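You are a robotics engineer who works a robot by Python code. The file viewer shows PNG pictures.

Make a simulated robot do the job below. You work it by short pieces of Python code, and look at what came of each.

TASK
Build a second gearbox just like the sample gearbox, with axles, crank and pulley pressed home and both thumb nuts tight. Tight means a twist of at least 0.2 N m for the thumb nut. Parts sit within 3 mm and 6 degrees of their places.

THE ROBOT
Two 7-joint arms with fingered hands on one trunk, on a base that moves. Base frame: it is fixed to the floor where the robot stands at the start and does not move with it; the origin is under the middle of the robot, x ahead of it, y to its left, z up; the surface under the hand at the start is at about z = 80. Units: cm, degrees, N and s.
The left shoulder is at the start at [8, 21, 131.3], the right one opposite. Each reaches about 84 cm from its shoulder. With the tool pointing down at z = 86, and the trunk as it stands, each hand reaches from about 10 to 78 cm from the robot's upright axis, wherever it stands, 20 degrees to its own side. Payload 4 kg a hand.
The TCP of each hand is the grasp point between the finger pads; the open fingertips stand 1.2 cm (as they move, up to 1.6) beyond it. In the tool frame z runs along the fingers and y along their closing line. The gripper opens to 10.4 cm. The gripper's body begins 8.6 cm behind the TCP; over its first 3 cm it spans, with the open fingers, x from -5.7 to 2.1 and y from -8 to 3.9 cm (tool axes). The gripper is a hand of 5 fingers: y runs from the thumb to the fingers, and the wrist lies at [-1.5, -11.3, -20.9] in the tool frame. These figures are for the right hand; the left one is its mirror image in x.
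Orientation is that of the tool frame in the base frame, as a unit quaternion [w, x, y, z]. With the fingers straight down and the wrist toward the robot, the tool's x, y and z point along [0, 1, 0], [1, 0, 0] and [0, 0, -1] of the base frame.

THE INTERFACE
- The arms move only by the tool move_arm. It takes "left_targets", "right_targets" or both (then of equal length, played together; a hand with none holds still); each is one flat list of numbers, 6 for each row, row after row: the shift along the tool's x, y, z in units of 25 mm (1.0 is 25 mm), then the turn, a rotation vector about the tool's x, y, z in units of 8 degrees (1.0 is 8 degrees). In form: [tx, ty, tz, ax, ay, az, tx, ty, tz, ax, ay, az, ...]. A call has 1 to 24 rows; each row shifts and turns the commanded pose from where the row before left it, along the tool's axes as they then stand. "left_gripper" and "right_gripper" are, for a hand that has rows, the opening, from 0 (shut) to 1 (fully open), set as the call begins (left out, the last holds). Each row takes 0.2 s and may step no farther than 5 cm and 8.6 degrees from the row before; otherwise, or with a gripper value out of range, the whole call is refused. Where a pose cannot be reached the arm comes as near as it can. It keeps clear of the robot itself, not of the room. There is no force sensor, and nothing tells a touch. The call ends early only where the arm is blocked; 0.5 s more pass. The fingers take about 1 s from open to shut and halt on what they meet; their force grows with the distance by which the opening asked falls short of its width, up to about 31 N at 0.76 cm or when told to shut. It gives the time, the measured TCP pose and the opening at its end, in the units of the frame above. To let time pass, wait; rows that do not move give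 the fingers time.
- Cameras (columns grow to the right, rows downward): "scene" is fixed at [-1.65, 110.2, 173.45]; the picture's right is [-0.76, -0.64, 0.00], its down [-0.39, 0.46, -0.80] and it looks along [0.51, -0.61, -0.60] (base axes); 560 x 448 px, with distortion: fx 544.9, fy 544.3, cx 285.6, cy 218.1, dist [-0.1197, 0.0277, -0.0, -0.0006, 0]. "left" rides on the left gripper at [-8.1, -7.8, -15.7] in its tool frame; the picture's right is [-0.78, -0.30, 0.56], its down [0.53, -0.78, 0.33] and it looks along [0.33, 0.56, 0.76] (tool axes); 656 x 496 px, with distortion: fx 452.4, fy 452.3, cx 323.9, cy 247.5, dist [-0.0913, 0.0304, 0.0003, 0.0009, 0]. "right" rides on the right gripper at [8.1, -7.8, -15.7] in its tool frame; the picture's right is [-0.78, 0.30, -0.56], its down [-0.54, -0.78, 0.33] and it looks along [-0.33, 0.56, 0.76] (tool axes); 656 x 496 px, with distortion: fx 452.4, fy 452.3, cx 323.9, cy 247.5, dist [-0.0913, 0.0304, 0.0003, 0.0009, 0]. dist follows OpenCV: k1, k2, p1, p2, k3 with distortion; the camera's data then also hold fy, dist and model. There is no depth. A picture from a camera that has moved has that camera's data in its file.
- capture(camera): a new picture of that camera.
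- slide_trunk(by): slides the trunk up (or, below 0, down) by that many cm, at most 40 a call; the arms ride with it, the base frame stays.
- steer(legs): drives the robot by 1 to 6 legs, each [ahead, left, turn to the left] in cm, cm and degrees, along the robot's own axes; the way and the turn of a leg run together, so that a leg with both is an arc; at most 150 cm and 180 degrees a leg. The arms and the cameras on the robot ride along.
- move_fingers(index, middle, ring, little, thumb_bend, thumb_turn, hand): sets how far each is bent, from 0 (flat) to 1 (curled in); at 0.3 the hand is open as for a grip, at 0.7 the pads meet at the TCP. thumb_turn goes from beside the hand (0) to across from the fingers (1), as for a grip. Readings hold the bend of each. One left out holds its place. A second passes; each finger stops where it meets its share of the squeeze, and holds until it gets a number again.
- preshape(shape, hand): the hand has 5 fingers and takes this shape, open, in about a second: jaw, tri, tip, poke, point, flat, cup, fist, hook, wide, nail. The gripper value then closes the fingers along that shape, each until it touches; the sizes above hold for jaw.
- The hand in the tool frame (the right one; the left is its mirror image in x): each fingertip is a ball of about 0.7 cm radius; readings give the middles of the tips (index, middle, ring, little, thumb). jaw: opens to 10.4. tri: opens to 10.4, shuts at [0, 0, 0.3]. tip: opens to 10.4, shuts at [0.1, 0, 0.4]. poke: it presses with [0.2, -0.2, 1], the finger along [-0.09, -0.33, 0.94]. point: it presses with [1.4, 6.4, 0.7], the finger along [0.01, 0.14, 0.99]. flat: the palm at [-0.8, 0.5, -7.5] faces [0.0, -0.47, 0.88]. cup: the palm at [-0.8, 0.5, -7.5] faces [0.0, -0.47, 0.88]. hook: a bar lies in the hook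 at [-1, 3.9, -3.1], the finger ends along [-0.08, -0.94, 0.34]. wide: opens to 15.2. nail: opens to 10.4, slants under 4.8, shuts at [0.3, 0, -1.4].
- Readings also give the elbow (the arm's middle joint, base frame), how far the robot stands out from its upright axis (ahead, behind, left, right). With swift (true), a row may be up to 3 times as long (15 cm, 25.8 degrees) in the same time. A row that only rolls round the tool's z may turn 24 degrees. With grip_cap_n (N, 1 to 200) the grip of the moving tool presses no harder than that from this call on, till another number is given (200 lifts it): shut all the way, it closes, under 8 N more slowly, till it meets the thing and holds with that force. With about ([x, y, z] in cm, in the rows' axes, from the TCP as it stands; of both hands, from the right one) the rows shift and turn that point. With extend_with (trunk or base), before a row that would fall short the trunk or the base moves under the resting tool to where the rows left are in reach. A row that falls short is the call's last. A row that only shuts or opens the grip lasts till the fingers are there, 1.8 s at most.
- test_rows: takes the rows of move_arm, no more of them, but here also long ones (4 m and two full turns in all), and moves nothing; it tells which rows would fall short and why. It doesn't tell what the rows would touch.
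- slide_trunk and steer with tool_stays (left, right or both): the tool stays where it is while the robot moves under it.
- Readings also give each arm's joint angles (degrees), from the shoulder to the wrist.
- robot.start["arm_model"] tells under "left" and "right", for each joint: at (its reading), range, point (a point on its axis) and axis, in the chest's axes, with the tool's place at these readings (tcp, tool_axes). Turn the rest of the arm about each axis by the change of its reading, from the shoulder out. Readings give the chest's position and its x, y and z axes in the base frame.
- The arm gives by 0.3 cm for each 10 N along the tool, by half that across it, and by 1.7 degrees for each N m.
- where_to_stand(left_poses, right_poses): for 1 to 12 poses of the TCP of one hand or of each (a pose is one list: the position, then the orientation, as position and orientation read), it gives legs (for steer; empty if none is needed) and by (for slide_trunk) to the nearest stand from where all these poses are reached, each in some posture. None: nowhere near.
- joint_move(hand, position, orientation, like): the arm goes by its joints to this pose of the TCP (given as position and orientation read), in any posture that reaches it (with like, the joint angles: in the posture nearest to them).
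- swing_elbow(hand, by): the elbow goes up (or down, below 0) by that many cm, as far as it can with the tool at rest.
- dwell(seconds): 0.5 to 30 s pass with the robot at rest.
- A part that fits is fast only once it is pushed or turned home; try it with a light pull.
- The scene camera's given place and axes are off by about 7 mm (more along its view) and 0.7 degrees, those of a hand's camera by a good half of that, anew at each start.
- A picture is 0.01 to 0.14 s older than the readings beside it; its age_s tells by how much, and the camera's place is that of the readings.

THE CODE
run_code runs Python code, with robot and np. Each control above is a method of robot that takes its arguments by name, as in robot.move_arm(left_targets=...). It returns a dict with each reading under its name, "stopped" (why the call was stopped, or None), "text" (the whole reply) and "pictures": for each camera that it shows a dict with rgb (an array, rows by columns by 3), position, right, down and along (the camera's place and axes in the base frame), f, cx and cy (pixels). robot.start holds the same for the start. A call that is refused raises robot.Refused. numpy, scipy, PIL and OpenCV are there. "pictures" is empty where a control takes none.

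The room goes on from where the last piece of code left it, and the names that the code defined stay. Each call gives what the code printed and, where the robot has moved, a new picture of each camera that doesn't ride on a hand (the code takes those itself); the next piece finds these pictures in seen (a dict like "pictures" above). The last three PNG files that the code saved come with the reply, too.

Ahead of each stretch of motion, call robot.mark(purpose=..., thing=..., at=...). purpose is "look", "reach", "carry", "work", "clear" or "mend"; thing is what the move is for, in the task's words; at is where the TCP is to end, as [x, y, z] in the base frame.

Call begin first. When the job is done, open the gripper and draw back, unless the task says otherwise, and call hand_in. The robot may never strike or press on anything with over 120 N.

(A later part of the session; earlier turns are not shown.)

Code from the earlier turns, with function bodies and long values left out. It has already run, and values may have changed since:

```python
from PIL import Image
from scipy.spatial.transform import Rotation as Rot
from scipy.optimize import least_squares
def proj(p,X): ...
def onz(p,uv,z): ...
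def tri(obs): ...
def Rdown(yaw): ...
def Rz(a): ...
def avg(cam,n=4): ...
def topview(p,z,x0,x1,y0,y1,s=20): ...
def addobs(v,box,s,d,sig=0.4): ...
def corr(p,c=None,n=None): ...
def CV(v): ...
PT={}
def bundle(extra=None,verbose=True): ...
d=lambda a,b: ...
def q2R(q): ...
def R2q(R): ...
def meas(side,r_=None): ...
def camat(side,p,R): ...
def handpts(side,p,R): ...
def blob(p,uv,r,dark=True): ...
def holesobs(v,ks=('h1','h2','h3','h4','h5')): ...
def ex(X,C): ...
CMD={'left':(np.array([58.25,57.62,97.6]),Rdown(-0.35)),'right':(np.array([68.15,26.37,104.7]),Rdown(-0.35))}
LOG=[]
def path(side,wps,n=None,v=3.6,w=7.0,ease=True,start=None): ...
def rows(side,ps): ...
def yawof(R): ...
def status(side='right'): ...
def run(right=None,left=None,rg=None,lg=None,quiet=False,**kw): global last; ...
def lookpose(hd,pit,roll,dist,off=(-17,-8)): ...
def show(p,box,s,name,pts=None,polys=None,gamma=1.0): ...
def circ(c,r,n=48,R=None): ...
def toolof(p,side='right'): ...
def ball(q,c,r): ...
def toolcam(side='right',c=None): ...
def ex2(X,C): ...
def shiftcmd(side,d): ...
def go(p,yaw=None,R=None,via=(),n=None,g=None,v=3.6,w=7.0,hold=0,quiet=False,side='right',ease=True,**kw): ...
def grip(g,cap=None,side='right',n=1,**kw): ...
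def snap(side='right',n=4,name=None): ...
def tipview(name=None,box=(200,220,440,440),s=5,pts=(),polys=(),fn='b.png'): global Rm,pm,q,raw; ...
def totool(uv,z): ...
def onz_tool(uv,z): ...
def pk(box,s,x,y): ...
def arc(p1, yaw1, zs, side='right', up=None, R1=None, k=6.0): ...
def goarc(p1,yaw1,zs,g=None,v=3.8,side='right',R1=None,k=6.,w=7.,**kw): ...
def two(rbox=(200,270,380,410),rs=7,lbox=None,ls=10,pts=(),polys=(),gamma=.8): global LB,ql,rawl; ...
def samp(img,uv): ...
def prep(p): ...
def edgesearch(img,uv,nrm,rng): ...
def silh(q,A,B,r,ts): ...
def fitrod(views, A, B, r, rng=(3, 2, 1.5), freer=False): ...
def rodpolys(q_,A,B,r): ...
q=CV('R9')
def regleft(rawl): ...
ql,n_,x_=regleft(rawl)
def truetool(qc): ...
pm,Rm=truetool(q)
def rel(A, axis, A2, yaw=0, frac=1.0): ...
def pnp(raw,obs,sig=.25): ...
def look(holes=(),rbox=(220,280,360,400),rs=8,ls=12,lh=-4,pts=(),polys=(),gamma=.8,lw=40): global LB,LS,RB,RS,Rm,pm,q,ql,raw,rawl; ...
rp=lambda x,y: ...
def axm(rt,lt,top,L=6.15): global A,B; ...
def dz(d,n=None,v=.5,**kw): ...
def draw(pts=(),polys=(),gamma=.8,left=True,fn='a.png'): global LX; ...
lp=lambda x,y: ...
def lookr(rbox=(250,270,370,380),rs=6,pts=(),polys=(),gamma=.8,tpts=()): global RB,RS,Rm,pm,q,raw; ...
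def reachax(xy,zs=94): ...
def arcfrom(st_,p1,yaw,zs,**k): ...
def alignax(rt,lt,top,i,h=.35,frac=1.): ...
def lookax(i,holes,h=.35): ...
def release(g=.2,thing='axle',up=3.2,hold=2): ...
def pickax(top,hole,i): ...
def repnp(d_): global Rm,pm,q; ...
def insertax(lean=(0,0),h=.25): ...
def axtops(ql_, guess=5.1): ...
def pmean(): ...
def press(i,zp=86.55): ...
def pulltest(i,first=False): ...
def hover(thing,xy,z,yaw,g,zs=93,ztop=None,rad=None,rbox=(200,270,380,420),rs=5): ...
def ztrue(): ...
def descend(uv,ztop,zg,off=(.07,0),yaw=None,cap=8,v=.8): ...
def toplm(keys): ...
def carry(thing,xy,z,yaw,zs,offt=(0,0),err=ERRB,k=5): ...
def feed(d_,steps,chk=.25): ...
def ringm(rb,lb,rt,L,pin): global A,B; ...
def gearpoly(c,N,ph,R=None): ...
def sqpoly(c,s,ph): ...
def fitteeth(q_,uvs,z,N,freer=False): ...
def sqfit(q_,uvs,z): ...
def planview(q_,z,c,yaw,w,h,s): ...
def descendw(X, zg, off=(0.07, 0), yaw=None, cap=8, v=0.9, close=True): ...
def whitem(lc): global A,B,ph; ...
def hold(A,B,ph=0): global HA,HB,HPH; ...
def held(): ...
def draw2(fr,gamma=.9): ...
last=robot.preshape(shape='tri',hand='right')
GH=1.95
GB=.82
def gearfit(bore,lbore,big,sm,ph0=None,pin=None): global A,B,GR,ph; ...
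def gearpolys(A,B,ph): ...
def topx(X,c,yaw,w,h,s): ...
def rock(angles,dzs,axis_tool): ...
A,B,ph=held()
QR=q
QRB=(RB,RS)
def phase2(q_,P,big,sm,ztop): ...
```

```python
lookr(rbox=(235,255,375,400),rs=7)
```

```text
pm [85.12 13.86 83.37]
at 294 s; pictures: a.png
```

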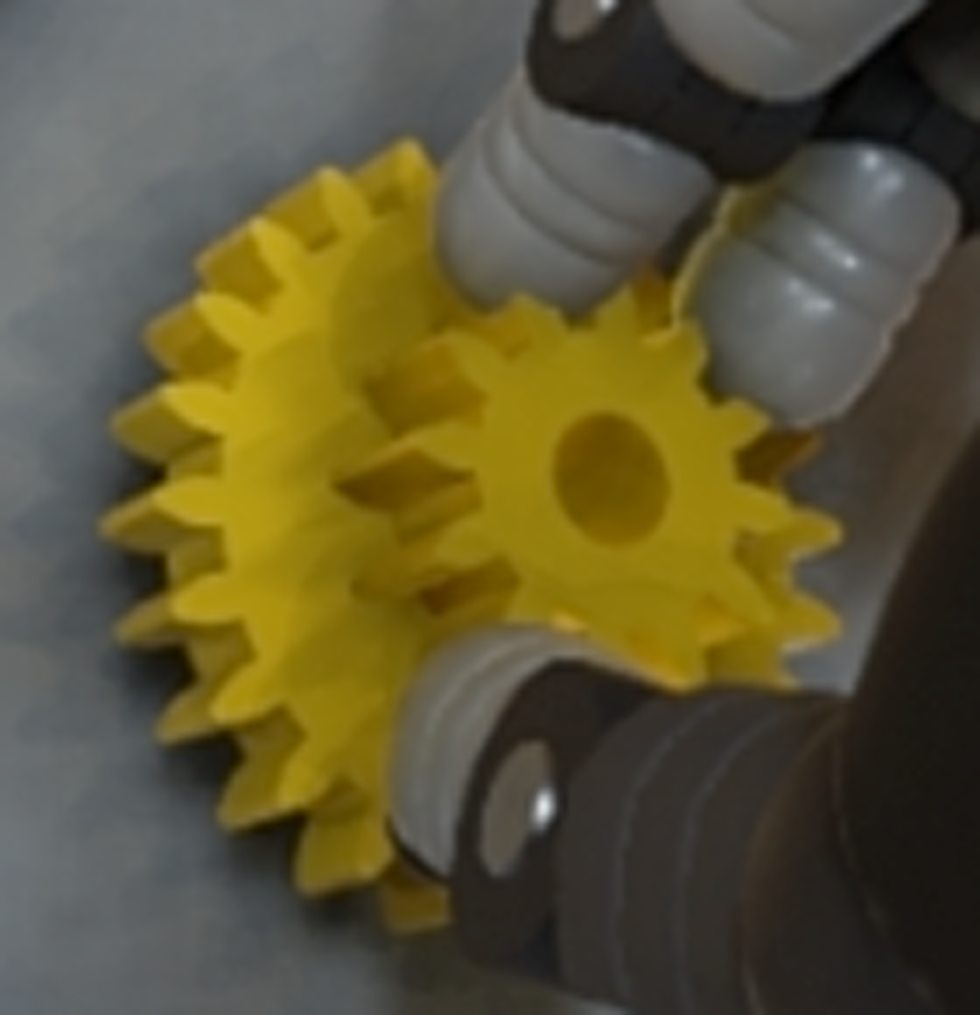

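```python
def gearfit(bore,lbore,big,sm,pin=None,ztool=.15):
    global A,B,ph,GR
    B0=tri([(q,rp(*bore)),(ql,lp(*lbore))])[0] if lbore else onz(q,rp(*bore),pm[2]-ztool)
    _,ps_,_,_=fitteeth(q,[rp(*u) for u in sm],B0[2],12)
    def model(x):
        R=Rot.from_rotvec(np.radians([x[3],x[4],0])).as_matrix();o=[]
        for N,dz_,off in ((24,-(GH-GB),7.5),(12,0,0)):
            a=np.radians(x[5]+off+360/N*np.arange(N));o.append(x[:3]+np.c_[.1*(N+2)*np.cos(a),.1*(N+2)*np.sin(a),dz_+0*a]@R.T)
        return o,R
    Ub=np.array([rp(*u) for u in big]);Us=np.array([rp(*u) for u in sm]);best=None
    for t0 in ((0,0),(6,0),(-6,0),(0,6),(0,-6)):
        x=np.r_[B0,t0,ps_]
        for it in range(2):
            (Mb,Ms),_=model(x)
            ib=np.linalg.norm(proj(q,Mb)[None]-Ub[:,None],axis=2).argmin(1);is_=np.linalg.norm(proj(q,Ms)[None]-Us[:,None],axis=2).argmin(1)
            def f(x):
                (Mb,Ms),R=model(x);return np.r_[(proj(q,Mb[ib])-Ub).ravel()/.7,(proj(q,Ms[is_])-Us).ravel()/.7,(proj(q,x[:3])[0]-rp(*bore))/.25,(proj(ql,x[:3])[0]-lp(*lbore))/.3 if lbore else [(x[2]-B0[2])/.2]]
            s=least_squares(f,x,loss='soft_l1');x=s.x
        if best is None or s.cost<best.cost: best=s
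    x=best.x;GR=model(x)[1];B=x[:3];A=B-GR[:,2]*GH;ph=x[5]
    print('rms',np.sqrt(np.mean(best.fun**2)).round(2),('bottom',A-PT[pin],'top',B-PT[pin]) if pin else '','tilt',np.degrees(GR[:2,2]),'ph',ph.round(1),'tool',Rm.T@(A-pm),Rm.T@(B-pm))
gearfit((611,480),None,[(413,141),(326,168),(255,221),(199,298),(165,392),(157,500),(175,606),(216,716),(283,803),(821,438),(841,528),(842,624)],[(524,296),(448,339),(417,436),(438,550),(632,287),(700,327),(767,412),(790,512)])
hold(A,B,ph);draw(polys=gearpolys(A,B,ph),left=False);RS=7
Image.open('a.png').resize((560,580)).save('a.png')
```

```text
rms 1.17  tilt [-0.04  1.29] ph -10.9 tool [-0.3   0.01  2.48] [-0.26  0.01  0.53]
at 294 s; pictures: a.png
```

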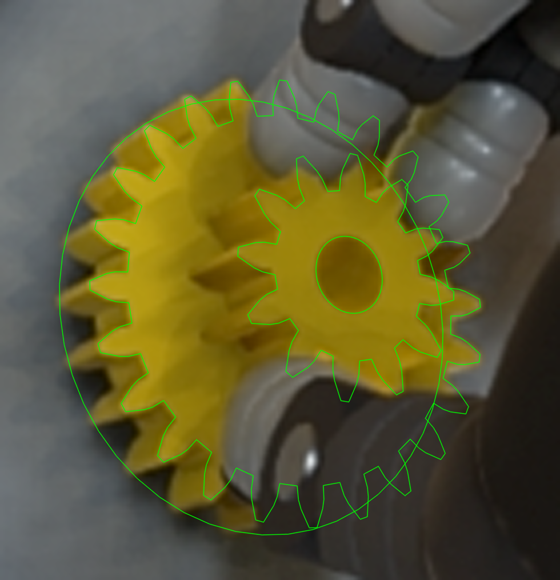

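```python
ERRB=np.array([-.4,.05,-.08])
carry('yellow gear',PT['h3'],90.2,23.8,93.5,HA[:2],err=ERRB,k=4)
look(rbox=(170,225,385,420),rs=4,ls=9,lw=38,lh=-2.2,pts=[PT['t2'],PT['t3'],PT['w'],PT['h3']],gamma=.8)
```

```text
r t=298.4 cmd [67.79 52.23 90.28] yaw 23.8 err [-0.53  0.18 -0.16] rot [-0.1 -0.1  0.9] gap 1.82 tips [[0.89, 1.15, 0.52], [-0.88, 1.39, 0.23], [-0.02, -1.95, 0.27]] 
pm [67.2  52.33 90.26] left reg 9
at 298 s; pictures: scene, a.png
```

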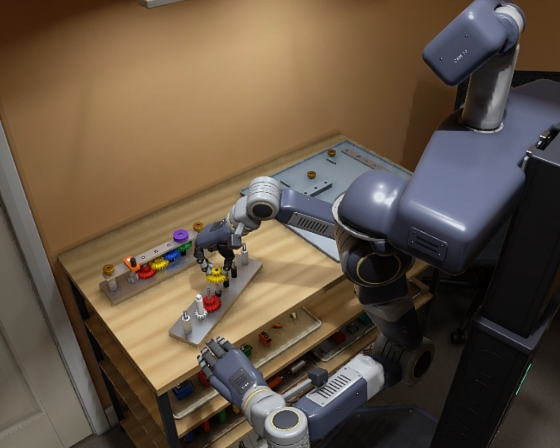

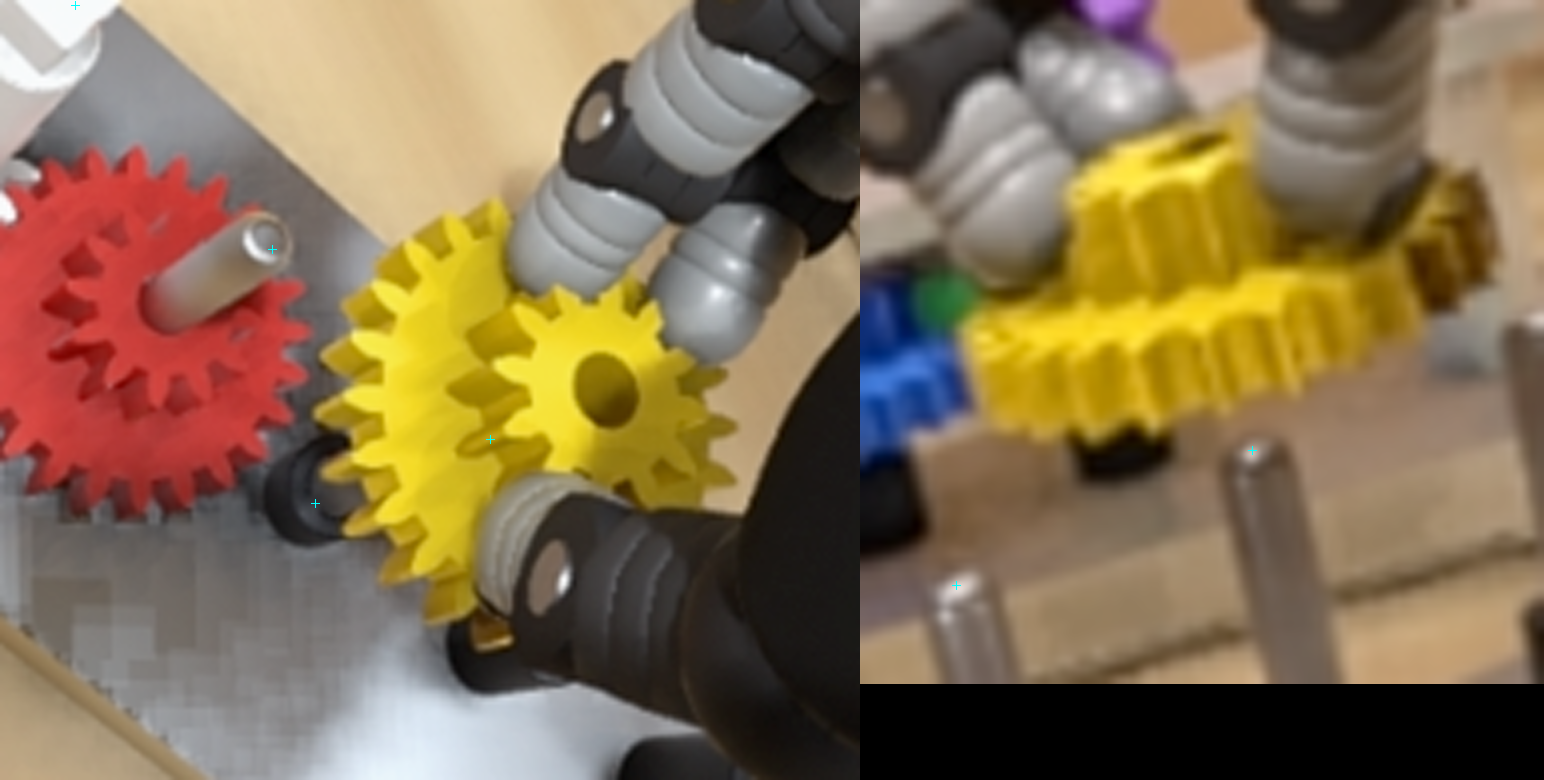

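```python
repnp({'t2':(267,238),'h3':(306,496)})
PR=phase2(q,rp,[(93,147),(138,145),(185,154),(227,177),(305,283),(313,330),(308,376),(295,421),(265,460),(50,160)],[(86,240),(66,286),(70,338),(108,385),(156,410),(207,400),(245,364)],83.6)
gearfit((606,390),(1190,147),[(493,197),(444,213),(404,240),(372,283),(351,333),(346,391),(354,453),(376,516),(411,569),(728,371),(737,425),(737,481)],[(556,286),(513,309),(495,366),(507,432),(656,302)],pin='t3')
hold(A,B,ph);draw(polys=gearpolys(A,B,ph)+[gearpoly(PT['h2']+[0,0,1.98],12,PR)])
```

```text
pnp [ 0.04  0.11  0.01 -0.01  0.09 -0.05] [[-0.3, 0.3], [0.8, -0.2]] pm [67.2  52.2  90.25]
big [66.67 55.51 82.47] 7.0 0.96 small [66.61 55.53 83.6 ] -14.6 0.98 -> -15.5
rms 1.28 ('bottom', array([-0.34,  0.01,  1.23]), 'top', array([-0.34,  0.06,  3.18])) tilt [0.15 1.5 ] ph 11.4 tool [-0.15 -0.1   2.27] [-0.11 -0.07  0.32]
at 298 s; pictures: a.png
```

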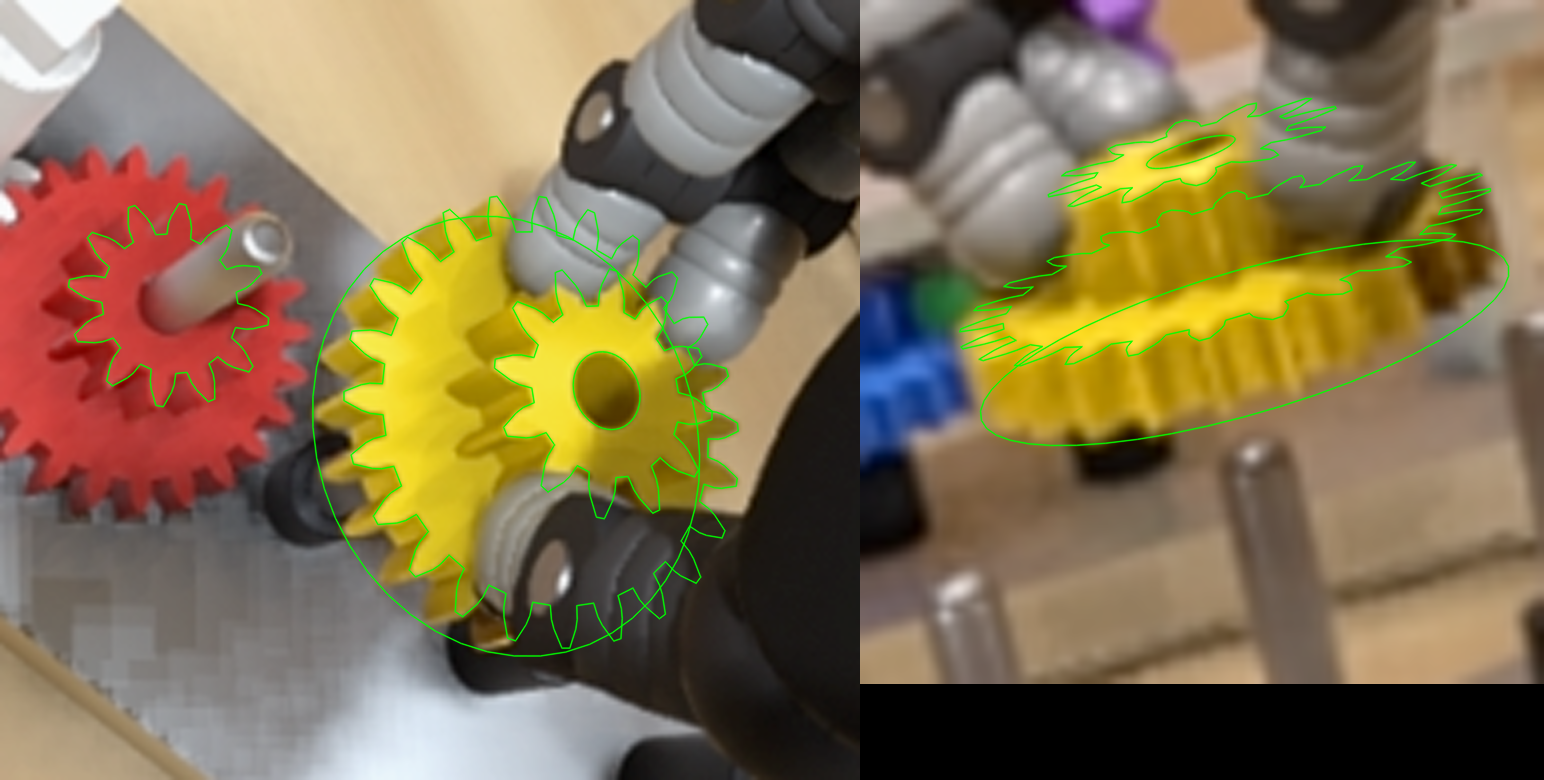

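```python
p2,R2=rel(A,B-A,PT['t3']+[0,0,.22],yaw=12.8-ph,frac=.6);go(p2,R=R2,n=3)
look(rbox=(195,245,365,395),rs=4,ls=8,lw=38,lh=-2.2)
A,B,ph=held();print(A-PT['t3'],ph)
draw(pts=[PT['t2'],PT['t3']],polys=gearpolys(A,B,ph)[2:]+[circ(PT['h3'],.72)])
```

```text
r t=299.4 cmd [68.12 52.19 89.27] yaw 25.2 err [-0.53 -0.09 -0.  ] rot [-0.3 -0.1  0.3] gap 1.82 tips [[0.89, 1.15, 0.52], [-0.88, 1.39, 0.23], [-0.02, -1.95, 0.27]] 
pm [67.6  52.12 89.19] left reg 9
[ 0.06 -0.04  0.17] 12.508023213753313
at 299 s; pictures: scene, a.png
```

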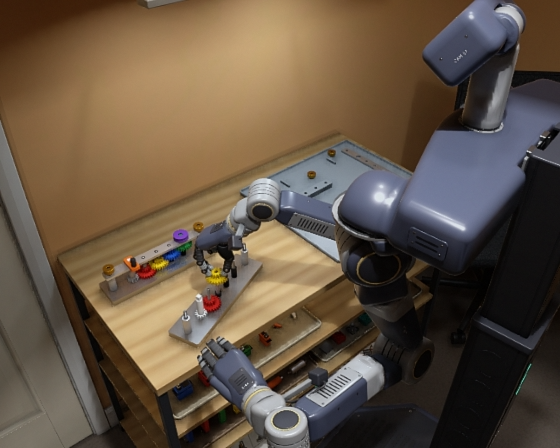

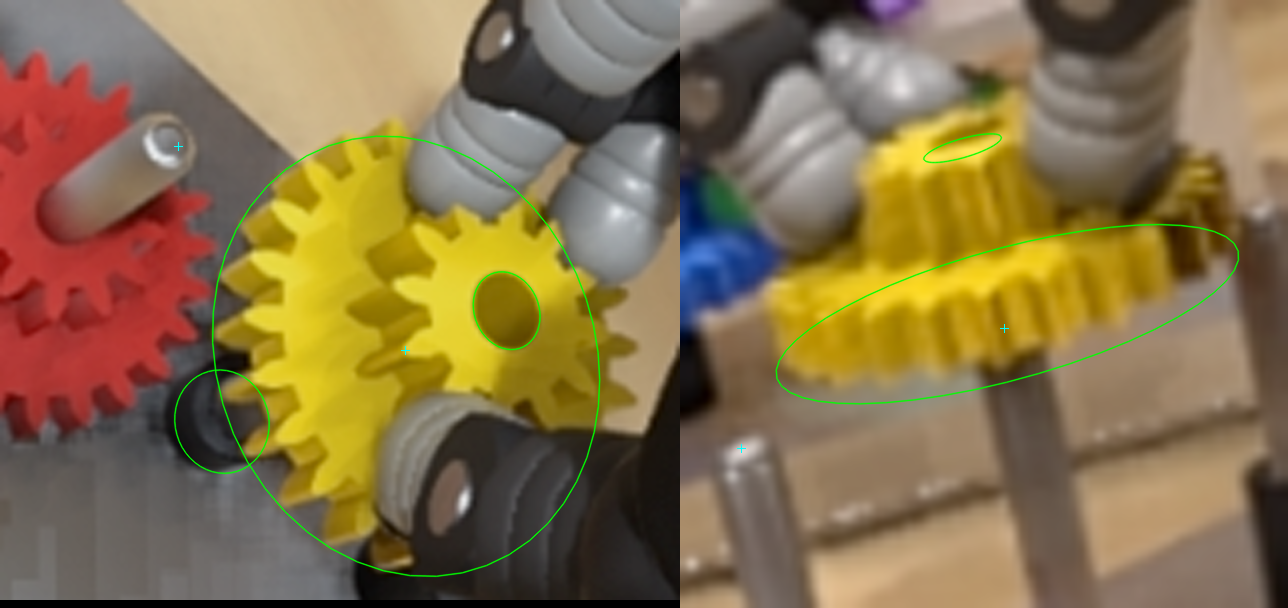

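```python
repnp({'t2':(166,143)});A,B,ph=held();print(A-PT['t3'])
Bt,e=tri([(q,rp(506,310)),(ql,lp(966,138))]);print(Bt-PT['t3'],e);A2=Bt+(A-B);d_=PT['t3']-(A+A2)/2;print(d_)
ok=feed(d_*.9,(.2,.45,.8),chk=.15);assert ok
c,R=CMD['right'];go([c[0],c[1],86.1],v=.9,ease=False);dz(-.55,n=3);ez=pmean()[2]-CMD['right'][0][2];print(ez)
look(rbox=(170,215,370,395),rs=4,ls=8,lw=38,lh=-1.8);A,B,ph=held();print(A-PT['h3'])
```

```text
pnp [ 0.11  0.03  0.01 -0.02  0.05 -0.01] [[0.1, 0.0]] pm [67.67 52.02 89.24]
[ 0.12 -0.15  0.22]
[ 0.11 -0.1   2.2 ] [[-0.0, -0.1], [0.0, -0.0]]
[-0.11  0.14 -0.24]
r t=300.5 cmd [68.02 52.32 88.47] yaw 25.2 err [-0.48  0.06 -0.06] rot [-0.3 -0.1  0.3] gap 1.81 tips [[0.89, 1.15, 0.52], [-0.88, 1.39, 0.23], [-0.05, -2.09, 0.33]] 
ez -0.04
r t=301.5 cmd [68.02 52.32 86.1 ] yaw 25.2 err [-0.46 -0.05 -0.16] rot [-0.3 -0.1  0.3] gap 1.77 tips [[0.73, 1.25, 0.34], [-0.87, 1.24, 0.19], [-0.05, -2.09, 0.33]] 
r t=302.4 cmd [68.02 52.32 85.55] yaw 25.2 err [-0.46  0.01  0.  ] rot [-0.4 -0.1  0.3] gap 1.79 tips [[0.73, 1.25, 0.34], [-0.86, 1.35, 0.23], [-0.02, -2.12, 0.27]] 
0.05604871914233911
pm [67.53 52.28 85.66] left reg 8
[-0.02  0.11  1.77]
at 302 s; pictures: scene, a.png
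```

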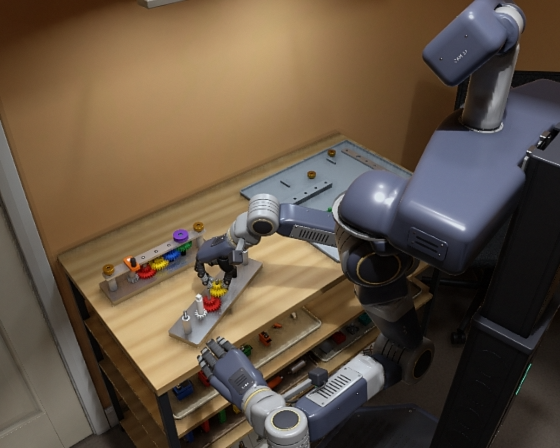

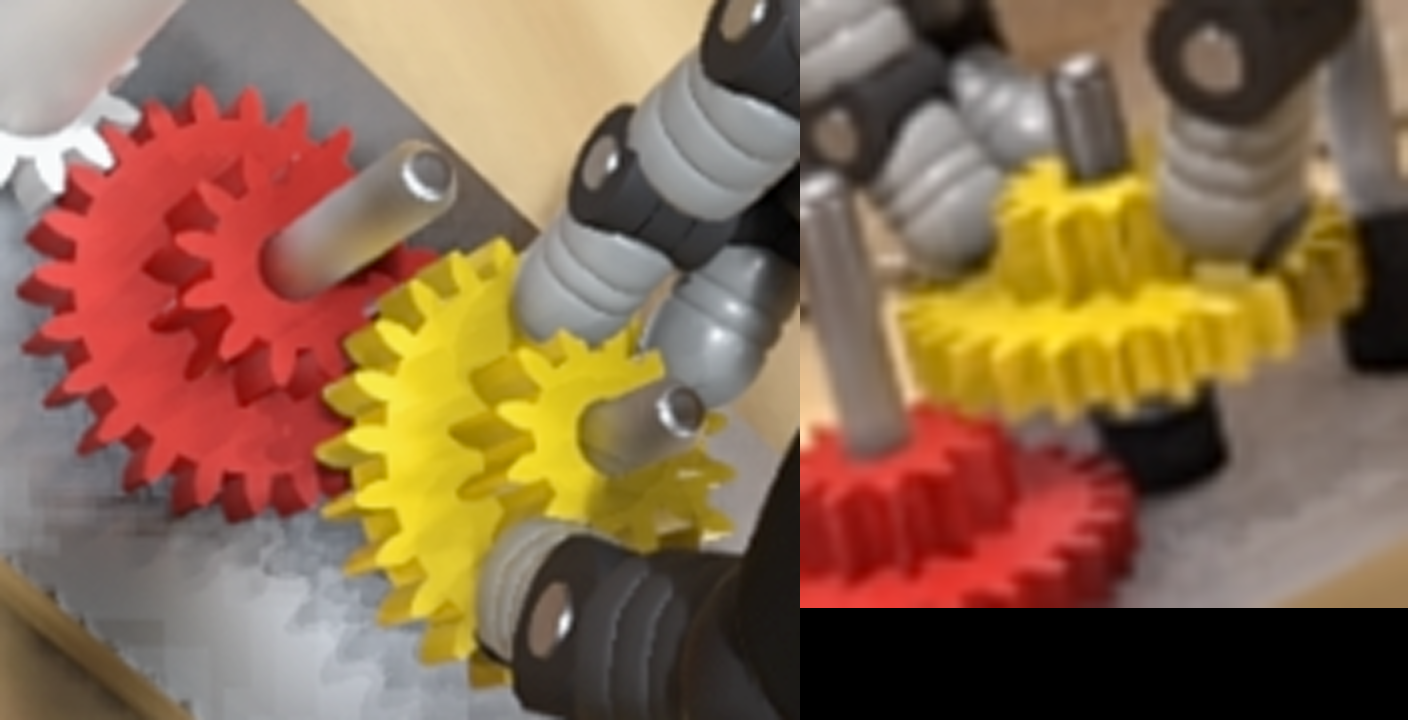

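```python
print(fitteeth(q,[rp(*u) for u in [(206,181),(177,237),(182,297),(222,358),(281,388),(334,375)]],83.57,12),fitteeth(q,[rp(*u) for u in [(503,238),(453,251),(413,281),(379,323),(356,375),(350,437),(357,498),(380,560),(415,613)]],84.35,24))
robot.mark(purpose='work',thing='yellow gear',at=(CMD['right'][0]-[0,0,.6]).tolist())
rock([1.5,3,1,-1,-3,-1.5,0,0],[.03,.03,.03,.03,.03,0,-.1,-.25],HA*[1,1,0]);print(pmean()[2]-CMD['right'][0][2])
look(rbox=(170,215,370,395),rs=3,ls=8,lw=38,lh=-1.8);A,B,ph=held();print(A-PT['h3'])
```

```text
(array([66.59, 55.58, 83.57]), np.float64(13.009005673705405), np.float64(1.3908047844989322), np.float64(0.9637224338292435)) (array([67.46, 52.08, 84.35]), np.float64(4.295955901611905), np.float64(2.5985245914454556), np.float64(0.983742431499543))
r t=304.2 cmd [68.02 52.32 85.3 ] yaw 25.2 err [-0.36  0.14  0.02] rot [-0.4  0.   0.3] gap 1.79 tips [[0.73, 1.25, 0.34], [-0.86, 1.35, 0.23], [-0.02, -2.12, 0.27]] 
0.03785616144196524
pm [67.68 52.41 85.36] left reg 8
[0.14 0.24 1.47]
at 304 s; pictures: scene, a.png
```

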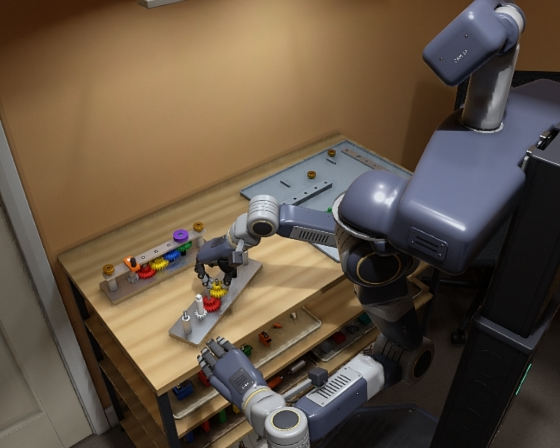

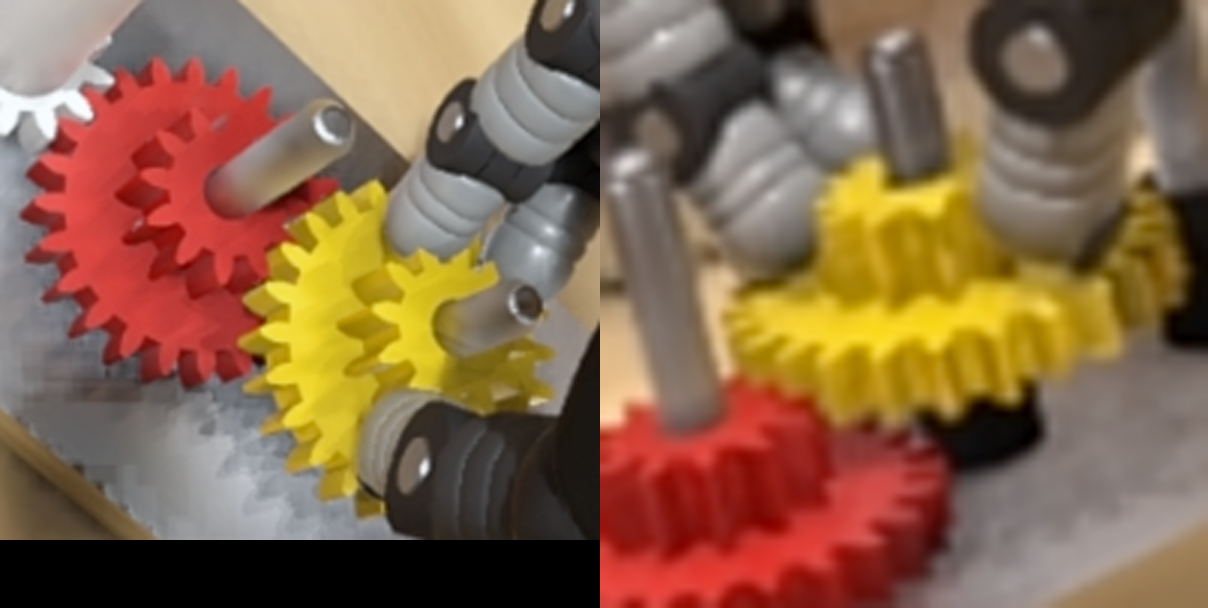

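```python
dz(-.5,n=2);print(pmean()[2]-CMD['right'][0][2])
release(g=.4,thing='yellow gear',up=5.2,hold=2)
look(rbox=(170,240,370,440),rs=4,ls=6,lw=55,lh=-6);draw(polys=[circ(PT['h3']+[0,0,1.03],2.6)]);Image.open('a.png').save('b.png');QR=q;QRB=(RB,RS)
hover('blue gear',(59.15,-.9),85.0,0,.4,zs=92.5,ztop=82.2,rad=1.4,rbox=(190,240,380,420),rs=4)
```

```text
r t=304.9 cmd [68.02 52.32 84.8 ] yaw 25.2 err [-0.43  0.11 -0.01] rot [-0.4  0.   0.3] gap 1.79 tips [[0.73, 1.25, 0.34], [-0.86, 1.35, 0.23], [-0.02, -2.12, 0.27]] 
0.012646853616317344
r t=307.4 cmd [68.02 52.32 90.  ] yaw 25.2 err [-0.38 -0.04 -0.21] rot [-0.5 -0.1  0.3] gap 4.22 tips [[0.77, 2.75, 0.39], [-0.89, 2.78, 0.42], [-0.04, -2.84, 0.34]] 
pm [67.61 52.27 89.92] left reg 9
r t=312.4 cmd [59.15 -0.9  85.  ] yaw 0.0 err [0.03 0.21 0.12] rot [-0.5 -0.2  0.3] gap 4.22 tips [[0.77, 2.75, 0.39], [-0.89, 2.78, 0.42], [-0.04, -2.84, 0.34]] 
pm [59.19 -0.81 85.12]
at 312 s; pictures: scene, b.png, a.png
```

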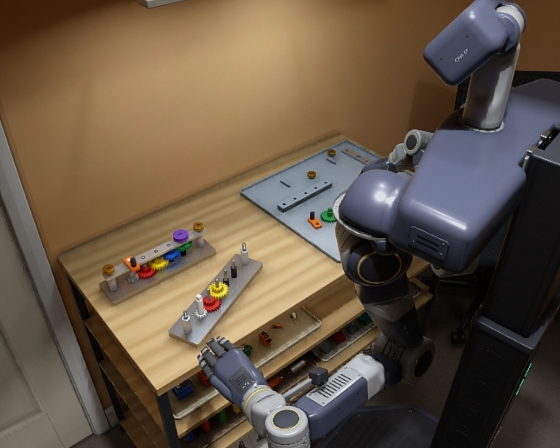

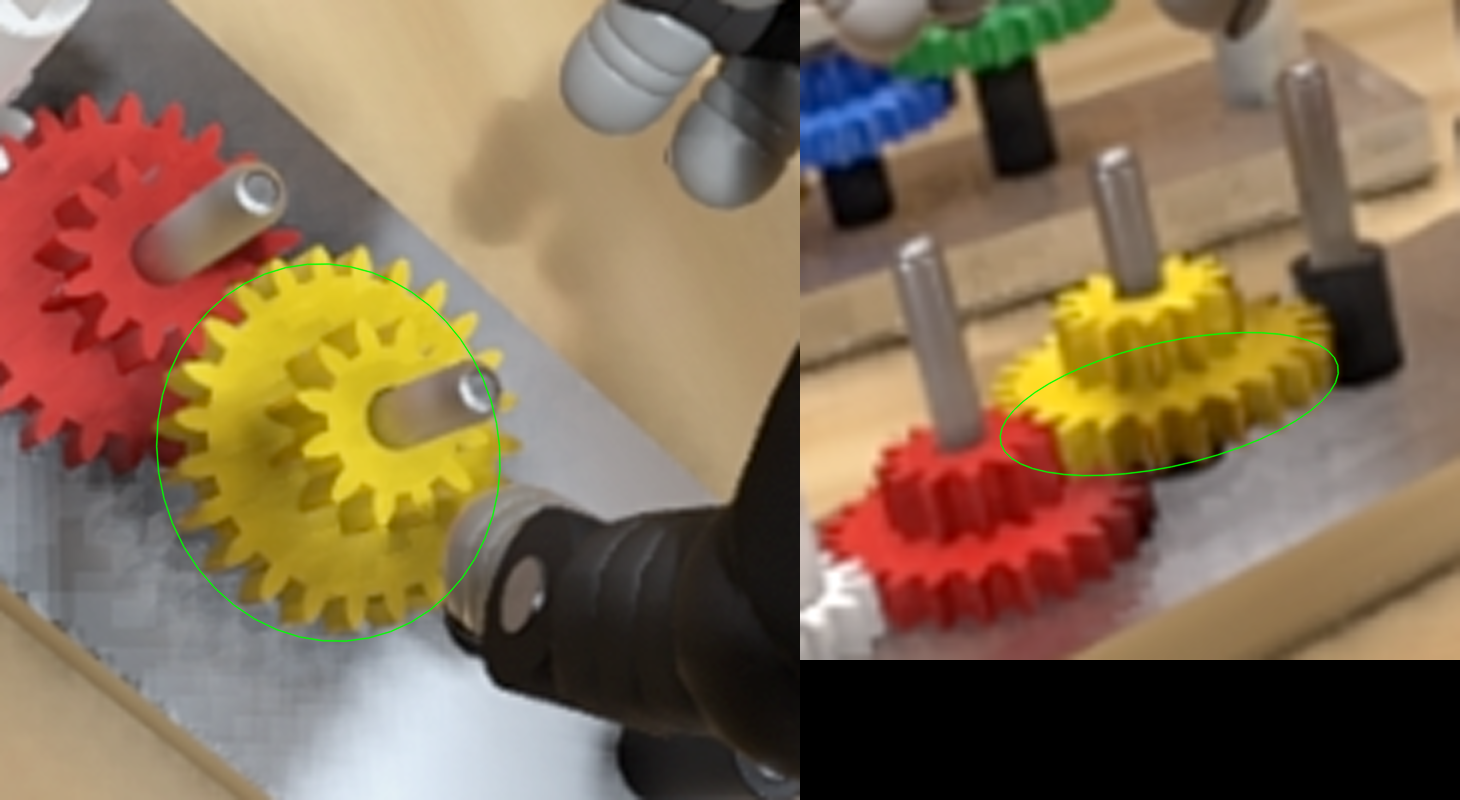

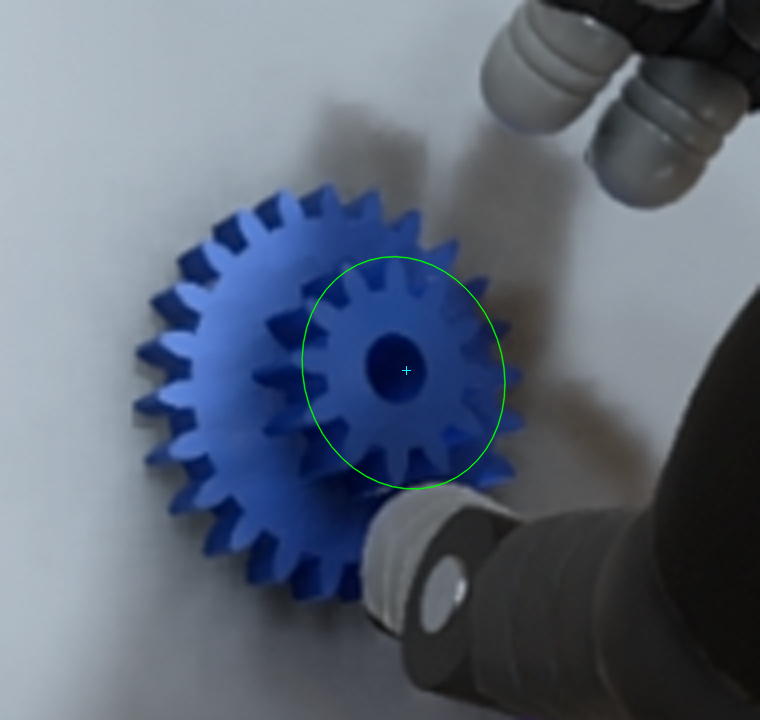

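```python
big=[(333,184),(378,190),(421,211),(459,241),(488,278),(512,324),(523,377),(525,425),(515,476),(285,191),(242,210),(205,242),(178,286),(161,339),(159,394),(168,451),(194,503),(228,549)]
sm=[(393,260),(346,266),(309,303),(298,363),(312,425),(349,473),(397,487),(443,476)]
pb=phase2(q,rp,big,sm,82.2)
Xb=onz(q,rp(396,369),82.2);print(Xb)
draw(polys=gearpolys(Xb-[0,0,GH],Xb,pb),left=False)
print(last['right_fingertips'],last['right_finger_gap'])
```

```text
big [59.11 -0.79 81.07] 0.8 0.98 small [59.1  -0.82 82.2 ] -5.8 0.88 -> -6.7
[59.1  -0.77 82.2 ]
[[0.77, 2.75, 0.39], [-0.89, 2.78, 0.42], [-2.44, -0.72, -5.6], [-3.68, -0.8, -6.19], [-0.04, -2.84, 0.34]] 4.22
at 312 s; pictures: a.png
```

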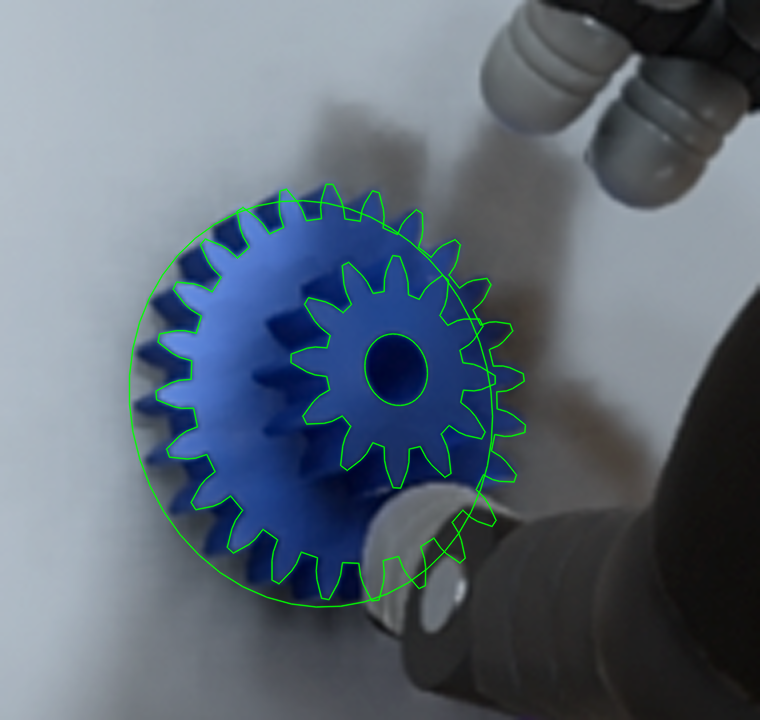

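```python
robot.mark(purpose='reach',thing='blue gear',at=[59.1,-0.8,82.28])
descendw(Xb,82.28,off=(.05,.05),yaw=8.3,cap=12)
robot.mark(purpose='carry',thing='blue gear',at=[68.7,48.4,90.0])
dz(1.2,n=2)
lookr(rbox=(220,250,400,420),rs=5)
```

```text
obj tool [ 0.08 -0.11  2.88]
r t=313.5 cmd [59.   -0.88 82.2 ] yaw 8.3 err [ 0.19  0.16 -0.05] rot [-0.1 -0.2  0.5] gap 4.22 tips [[0.77, 2.75, 0.39], [-0.89, 2.78, 0.42], [-0.04, -2.84, 0.34]] 
r t=314.6 cmd [59.   -0.88 82.2 ] yaw 8.3 err [ 0.18  0.16 -0.04] rot [-0.1 -0.2  0.5] gap 3.26 tips [[0.86, 2.18, 0.44], [-0.8, 2.3, 0.45], [0.08, -2.57, 0.29]] 
r t=315.5 cmd [59.   -0.88 83.4 ] yaw 8.3 err [0.22 0.12 0.17] rot [-0.1 -0.2  0.5] gap 2.12 tips [[0.82, 1.47, 0.23], [-0.89, 1.36, 0.24], [0.18, -0.96, -0.01]] 
pm [59.22 -0.91 83.52]
at 316 s; pictures: scene, a.png
```

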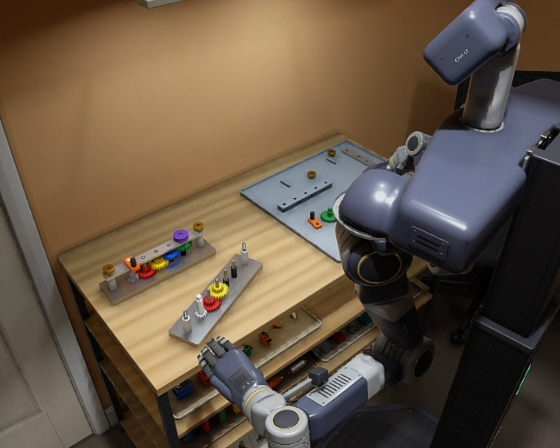

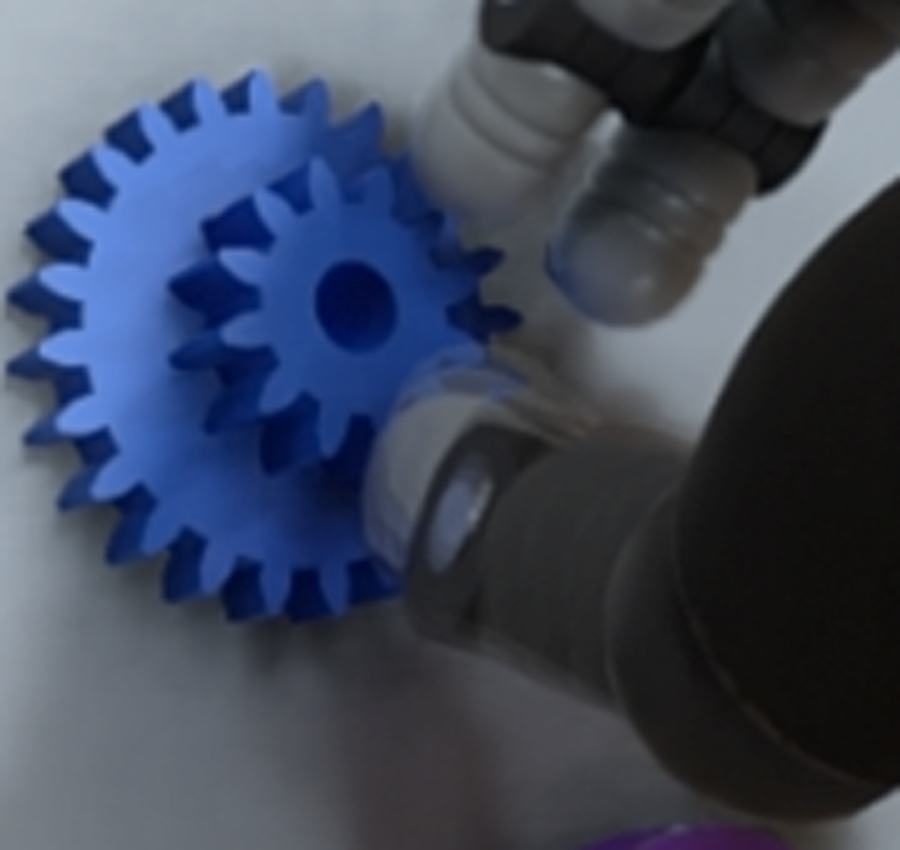

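```python
lookr(rbox=(190,230,400,430),rs=4)
r_=robot.capture(camera='right');print({k:r_[k] for k in r_ if 'finger' in k and 'right' in k})
```

```text
pm [59.22 -0.9  83.5 ]
{}
at 316 s; pictures: a.png
```

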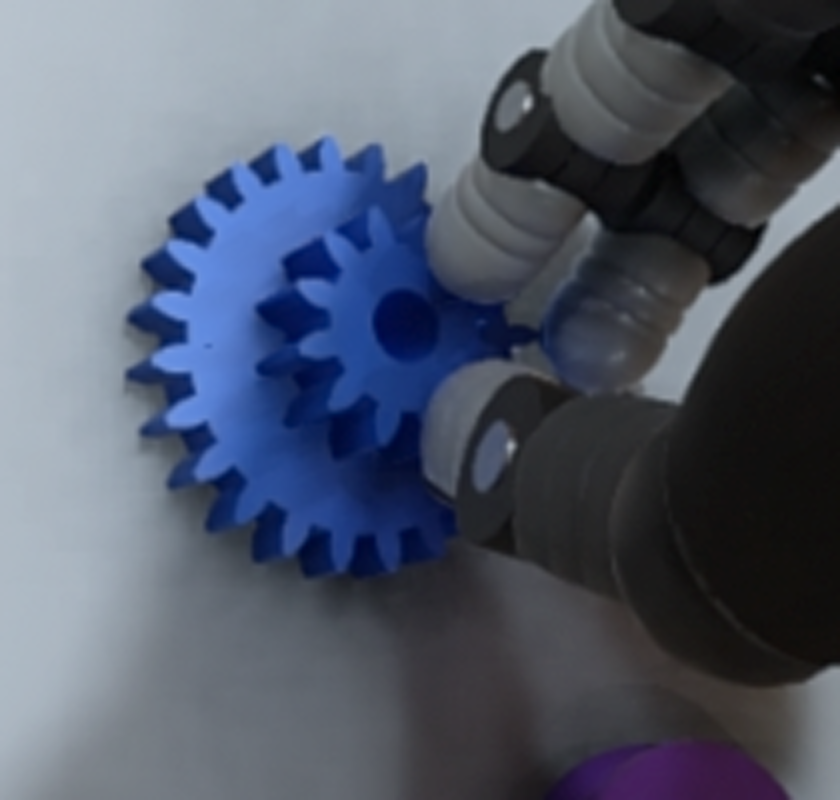

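```python
big=[(329,139),(285,147),(240,165),(202,200),(170,243),(154,300),(153,360),(166,421),(196,476),(237,519),(287,551),(341,567),(391,567),(379,147),(423,168)]
sm=[(375,208),(326,232),(299,283),(300,349),(332,406),(384,445)]
pb=phase2(q,rp,big,sm,82.2)
Xb=onz(q,rp(406,324),82.2);print(Xb)
print(fitteeth(q,[rp(*u) for u in big],81.07,24,True))
draw(polys=gearpolys(Xb-[0,0,GH],Xb,pb),left=False)
print(last['text'])
```

```text
big [59.2   0.07 81.07] -4.0 0.99 small [59.21  0.08 82.2 ] -10.9 0.99 -> -11.5
[59.2   0.11 82.2 ]
(array([59.18,  0.11, 81.07]), np.float64(-3.9983591624910044), np.float64(2.529163693518072), np.float64(0.9328578444419189))
time_s: 315.5
left_position: [45.63, 67.6, 89.1]
left_orientation: [0.339, 0.696, 0.629, 0.071]
left_finger_gap: 10.37
left_shape: jaw
left_bend: [0.3, 0.3, 0.3, 0.3, 0.3, 0.97]
left_fingertips: [[-0.65, 5.75, 0.3], [1.09, 5.91, 0.46], [2.8, 6.09, 0.0], [4.3, 5.68, -1.86], [0.01, -5.87, 0.22]]
left_joint angles: [43.8, -15.0, 41.9, 107.9, 85.4, -102.3, -66.7]
left_elbow: [21.92, 47.52, 92.64]
right_position: [59.22, -0.76, 83.57]
right_orientation: [0.002, 0.651, 0.759, 0.0]
right_finger_gap: 2.12
right_shape: tri
right_bend: [0.65, 0.66, 0.99, 1.0, 0.64, 1.0]
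right_fingertips: [[0.82, 1.47, 0.23], [-0.89, 1.36, 0.24], [-2.5, -0.68, -6.18], [-3.6, -0.72, -6.78], [0.18, -0.96, -0.01]]
right_joint angles: [-13.1, 5.1, 54.3, 109.2, 23.8, -87.2, -46.9]
right_elbow: [28.37, 14.67, 91.27]
right joints allow a turn about the tool's z of: [240.0, -40.0]
trunk travel left (down, up): [-58.8, 25.2]
robot x, y, heading: [19.41, 33.94, -0.4]
stands out: [45.7, 27.0, 47.9, 42.8]
chest position: [19.42, 33.74, 121.32]
chest axes: [[1.0, -0.0044, -0.0011], [0.0044, 1.0, 0.0], [0.0011, 0.0, 1.0]]
at 316 s; pictures: a.png
```

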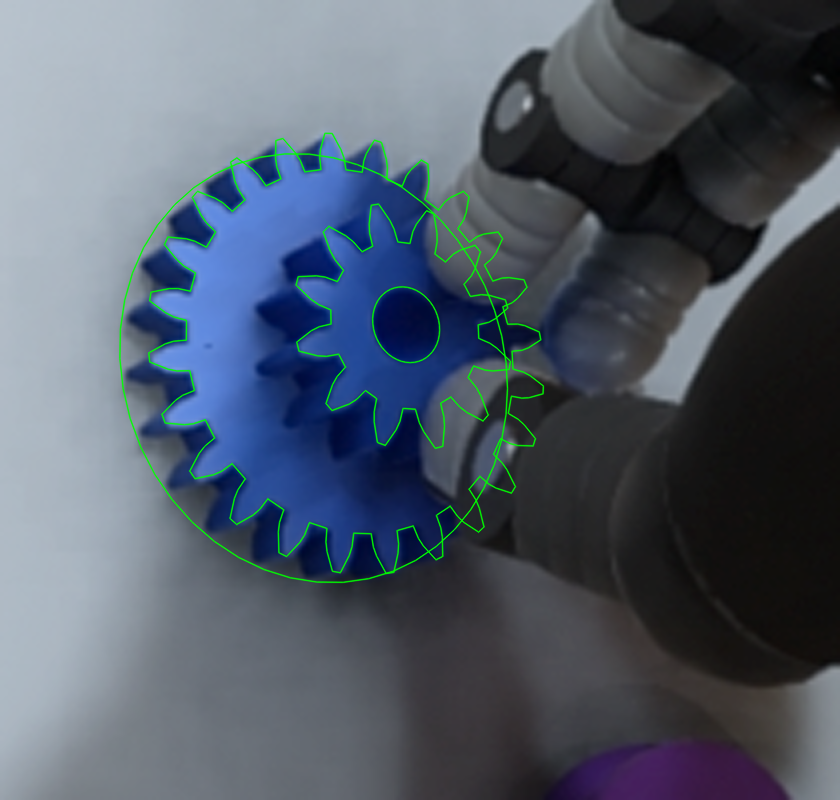

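```python
for s_,c_,m_,st in LOG:
    if s_=='right' and c_[0][2]<83 and c_[0][1]<20: print(c_[0],round(yawof(c_[1]),1),m_[0])
print(HA,HB,HPH)
```

```text
[77.9  -8.61 81.39] -5.0 [77.89 -8.44 81.59]
[77.9  -8.61 81.39] -5.0 [77.86 -8.35 81.57]
[91.65 13.4  82.19] 20.0 [91.42 13.53 82.19]
[91.65 13.4  82.19] 20.0 [91.48 13.56 82.22]
[ 48.6  -20.86  82.98] -30.0 [ 48.69 -21.19  83.09]
[ 48.6  -20.86  82.98] -30.0 [ 48.68 -21.21  83.14]
[59.17 13.38 82.3 ] 0.0 [59.08 13.37 82.24]
[59.17 13.38 82.3 ] 0.0 [59.08 13.37 82.27]
[59.17 13.38 82.5 ] 0.0 [59.04 13.51 82.39]
[85.15 13.69 82.24] 0.0 [84.99 13.98 82.35]
[85.15 13.69 82.24] 0.0 [85.14 13.96 82.47]
[59.   -0.88 82.2 ] 8.3 [59.19 -0.72 82.15]
[59.   -0.88 82.2 ] 8.3 [59.18 -0.72 82.16]
[-0.15 -0.1   2.27] [-0.11 -0.07  0.32] -13.03197471487609
at 316 s; pictures: none, as the robot has not moved
```

```python
c,R=CMD['right'];t=onz_tool(proj(q,Xb)[0],83.5-82.2);print(t)
R2=Rdown(3.5);p=c+R@[t[0],t[1],0]-R2@[.0,0.,0];p[2]=82.43;print(p)
robot.mark(purpose='mend',thing='blue gear',at=p.tolist())
top=np.r_[p[:2],83.7]
run(right=[(c+[0,0,.2],R),((c+top)/2+[0,0,.1],Rdown(6)),(top,R2),(top,R2),(top-[0,0,.6],R2),(p,R2)],rg=.38)
grip(0,cap=12,n=1)
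robot.dwell(seconds=.5);last=robot.dwell(seconds=.5) if False else last
lookr(rbox=(220,250,400,420),rs=4)
```

```text
[1.01 0.13 1.3 ]
[58.98  0.13 82.43]
r t=317.8 cmd [58.98  0.13 82.43] yaw 3.5 err [ 0.07 -0.01  0.13] rot [-0.1 -0.1  0.6] gap 3.85 tips [[0.94, 2.74, 0.42], [-0.89, 2.72, 0.41], [0.03, -2.78, 0.29]] 
r t=319.1 cmd [58.98  0.13 82.43] yaw 3.5 err [ 0.07 -0.01  0.14] rot [-0.1 -0.1  0.6] gap 1.99 tips [[0.87, 1.39, 0.38], [-0.93, 1.54, 0.36], [0.02, -2.03, 0.28]] 
pm [59.08  0.16 82.69]
at 320 s; pictures: scene, a.png
```

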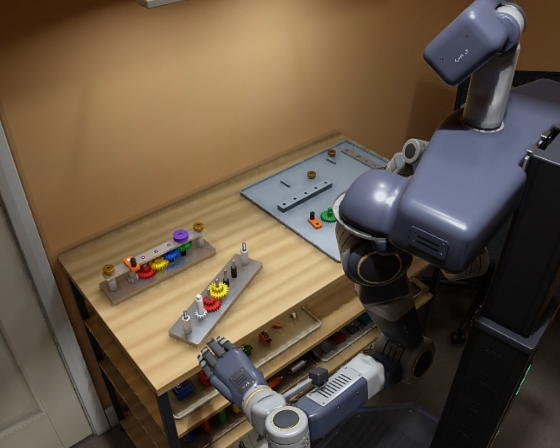

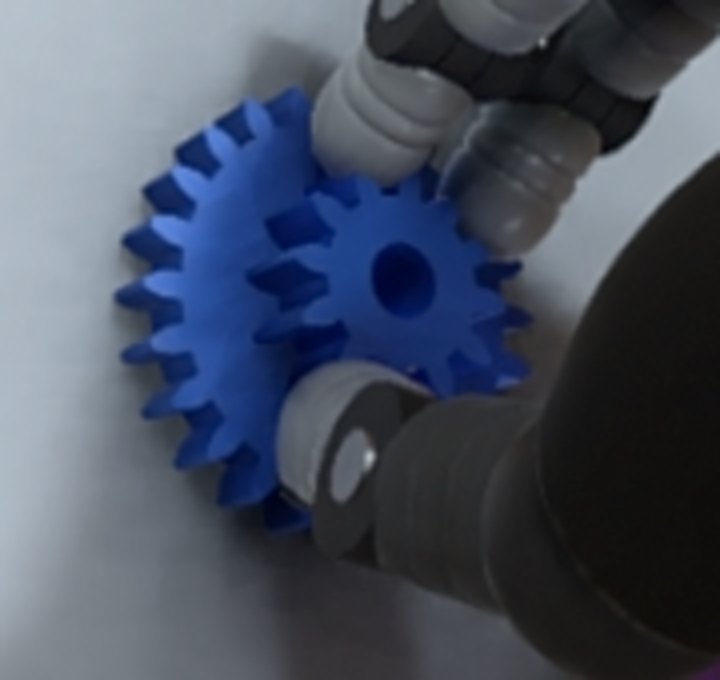

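```python
big=[(250,103),(209,132),(176,171),(155,222),(148,282),(156,343),(181,401),(218,451),(521,266),(528,318),(527,371)]
sm=[(314,195),(291,254),(302,319),(437,395),(488,362),(506,303),(360,178),(413,178)]
gearfit((403,280),None,big,sm,ztool=.3)
draw(polys=gearpolys(A,B,ph),left=False);print(A,B)
```

```text
rms 1.48  tilt [0.21 0.96] ph -9.4 tool [-0.33  0.29  2.84] [-0.31  0.3   0.89]
[59.4  -0.16 79.85] [59.41 -0.13 81.8 ]
at 320 s; pictures: a.png
```

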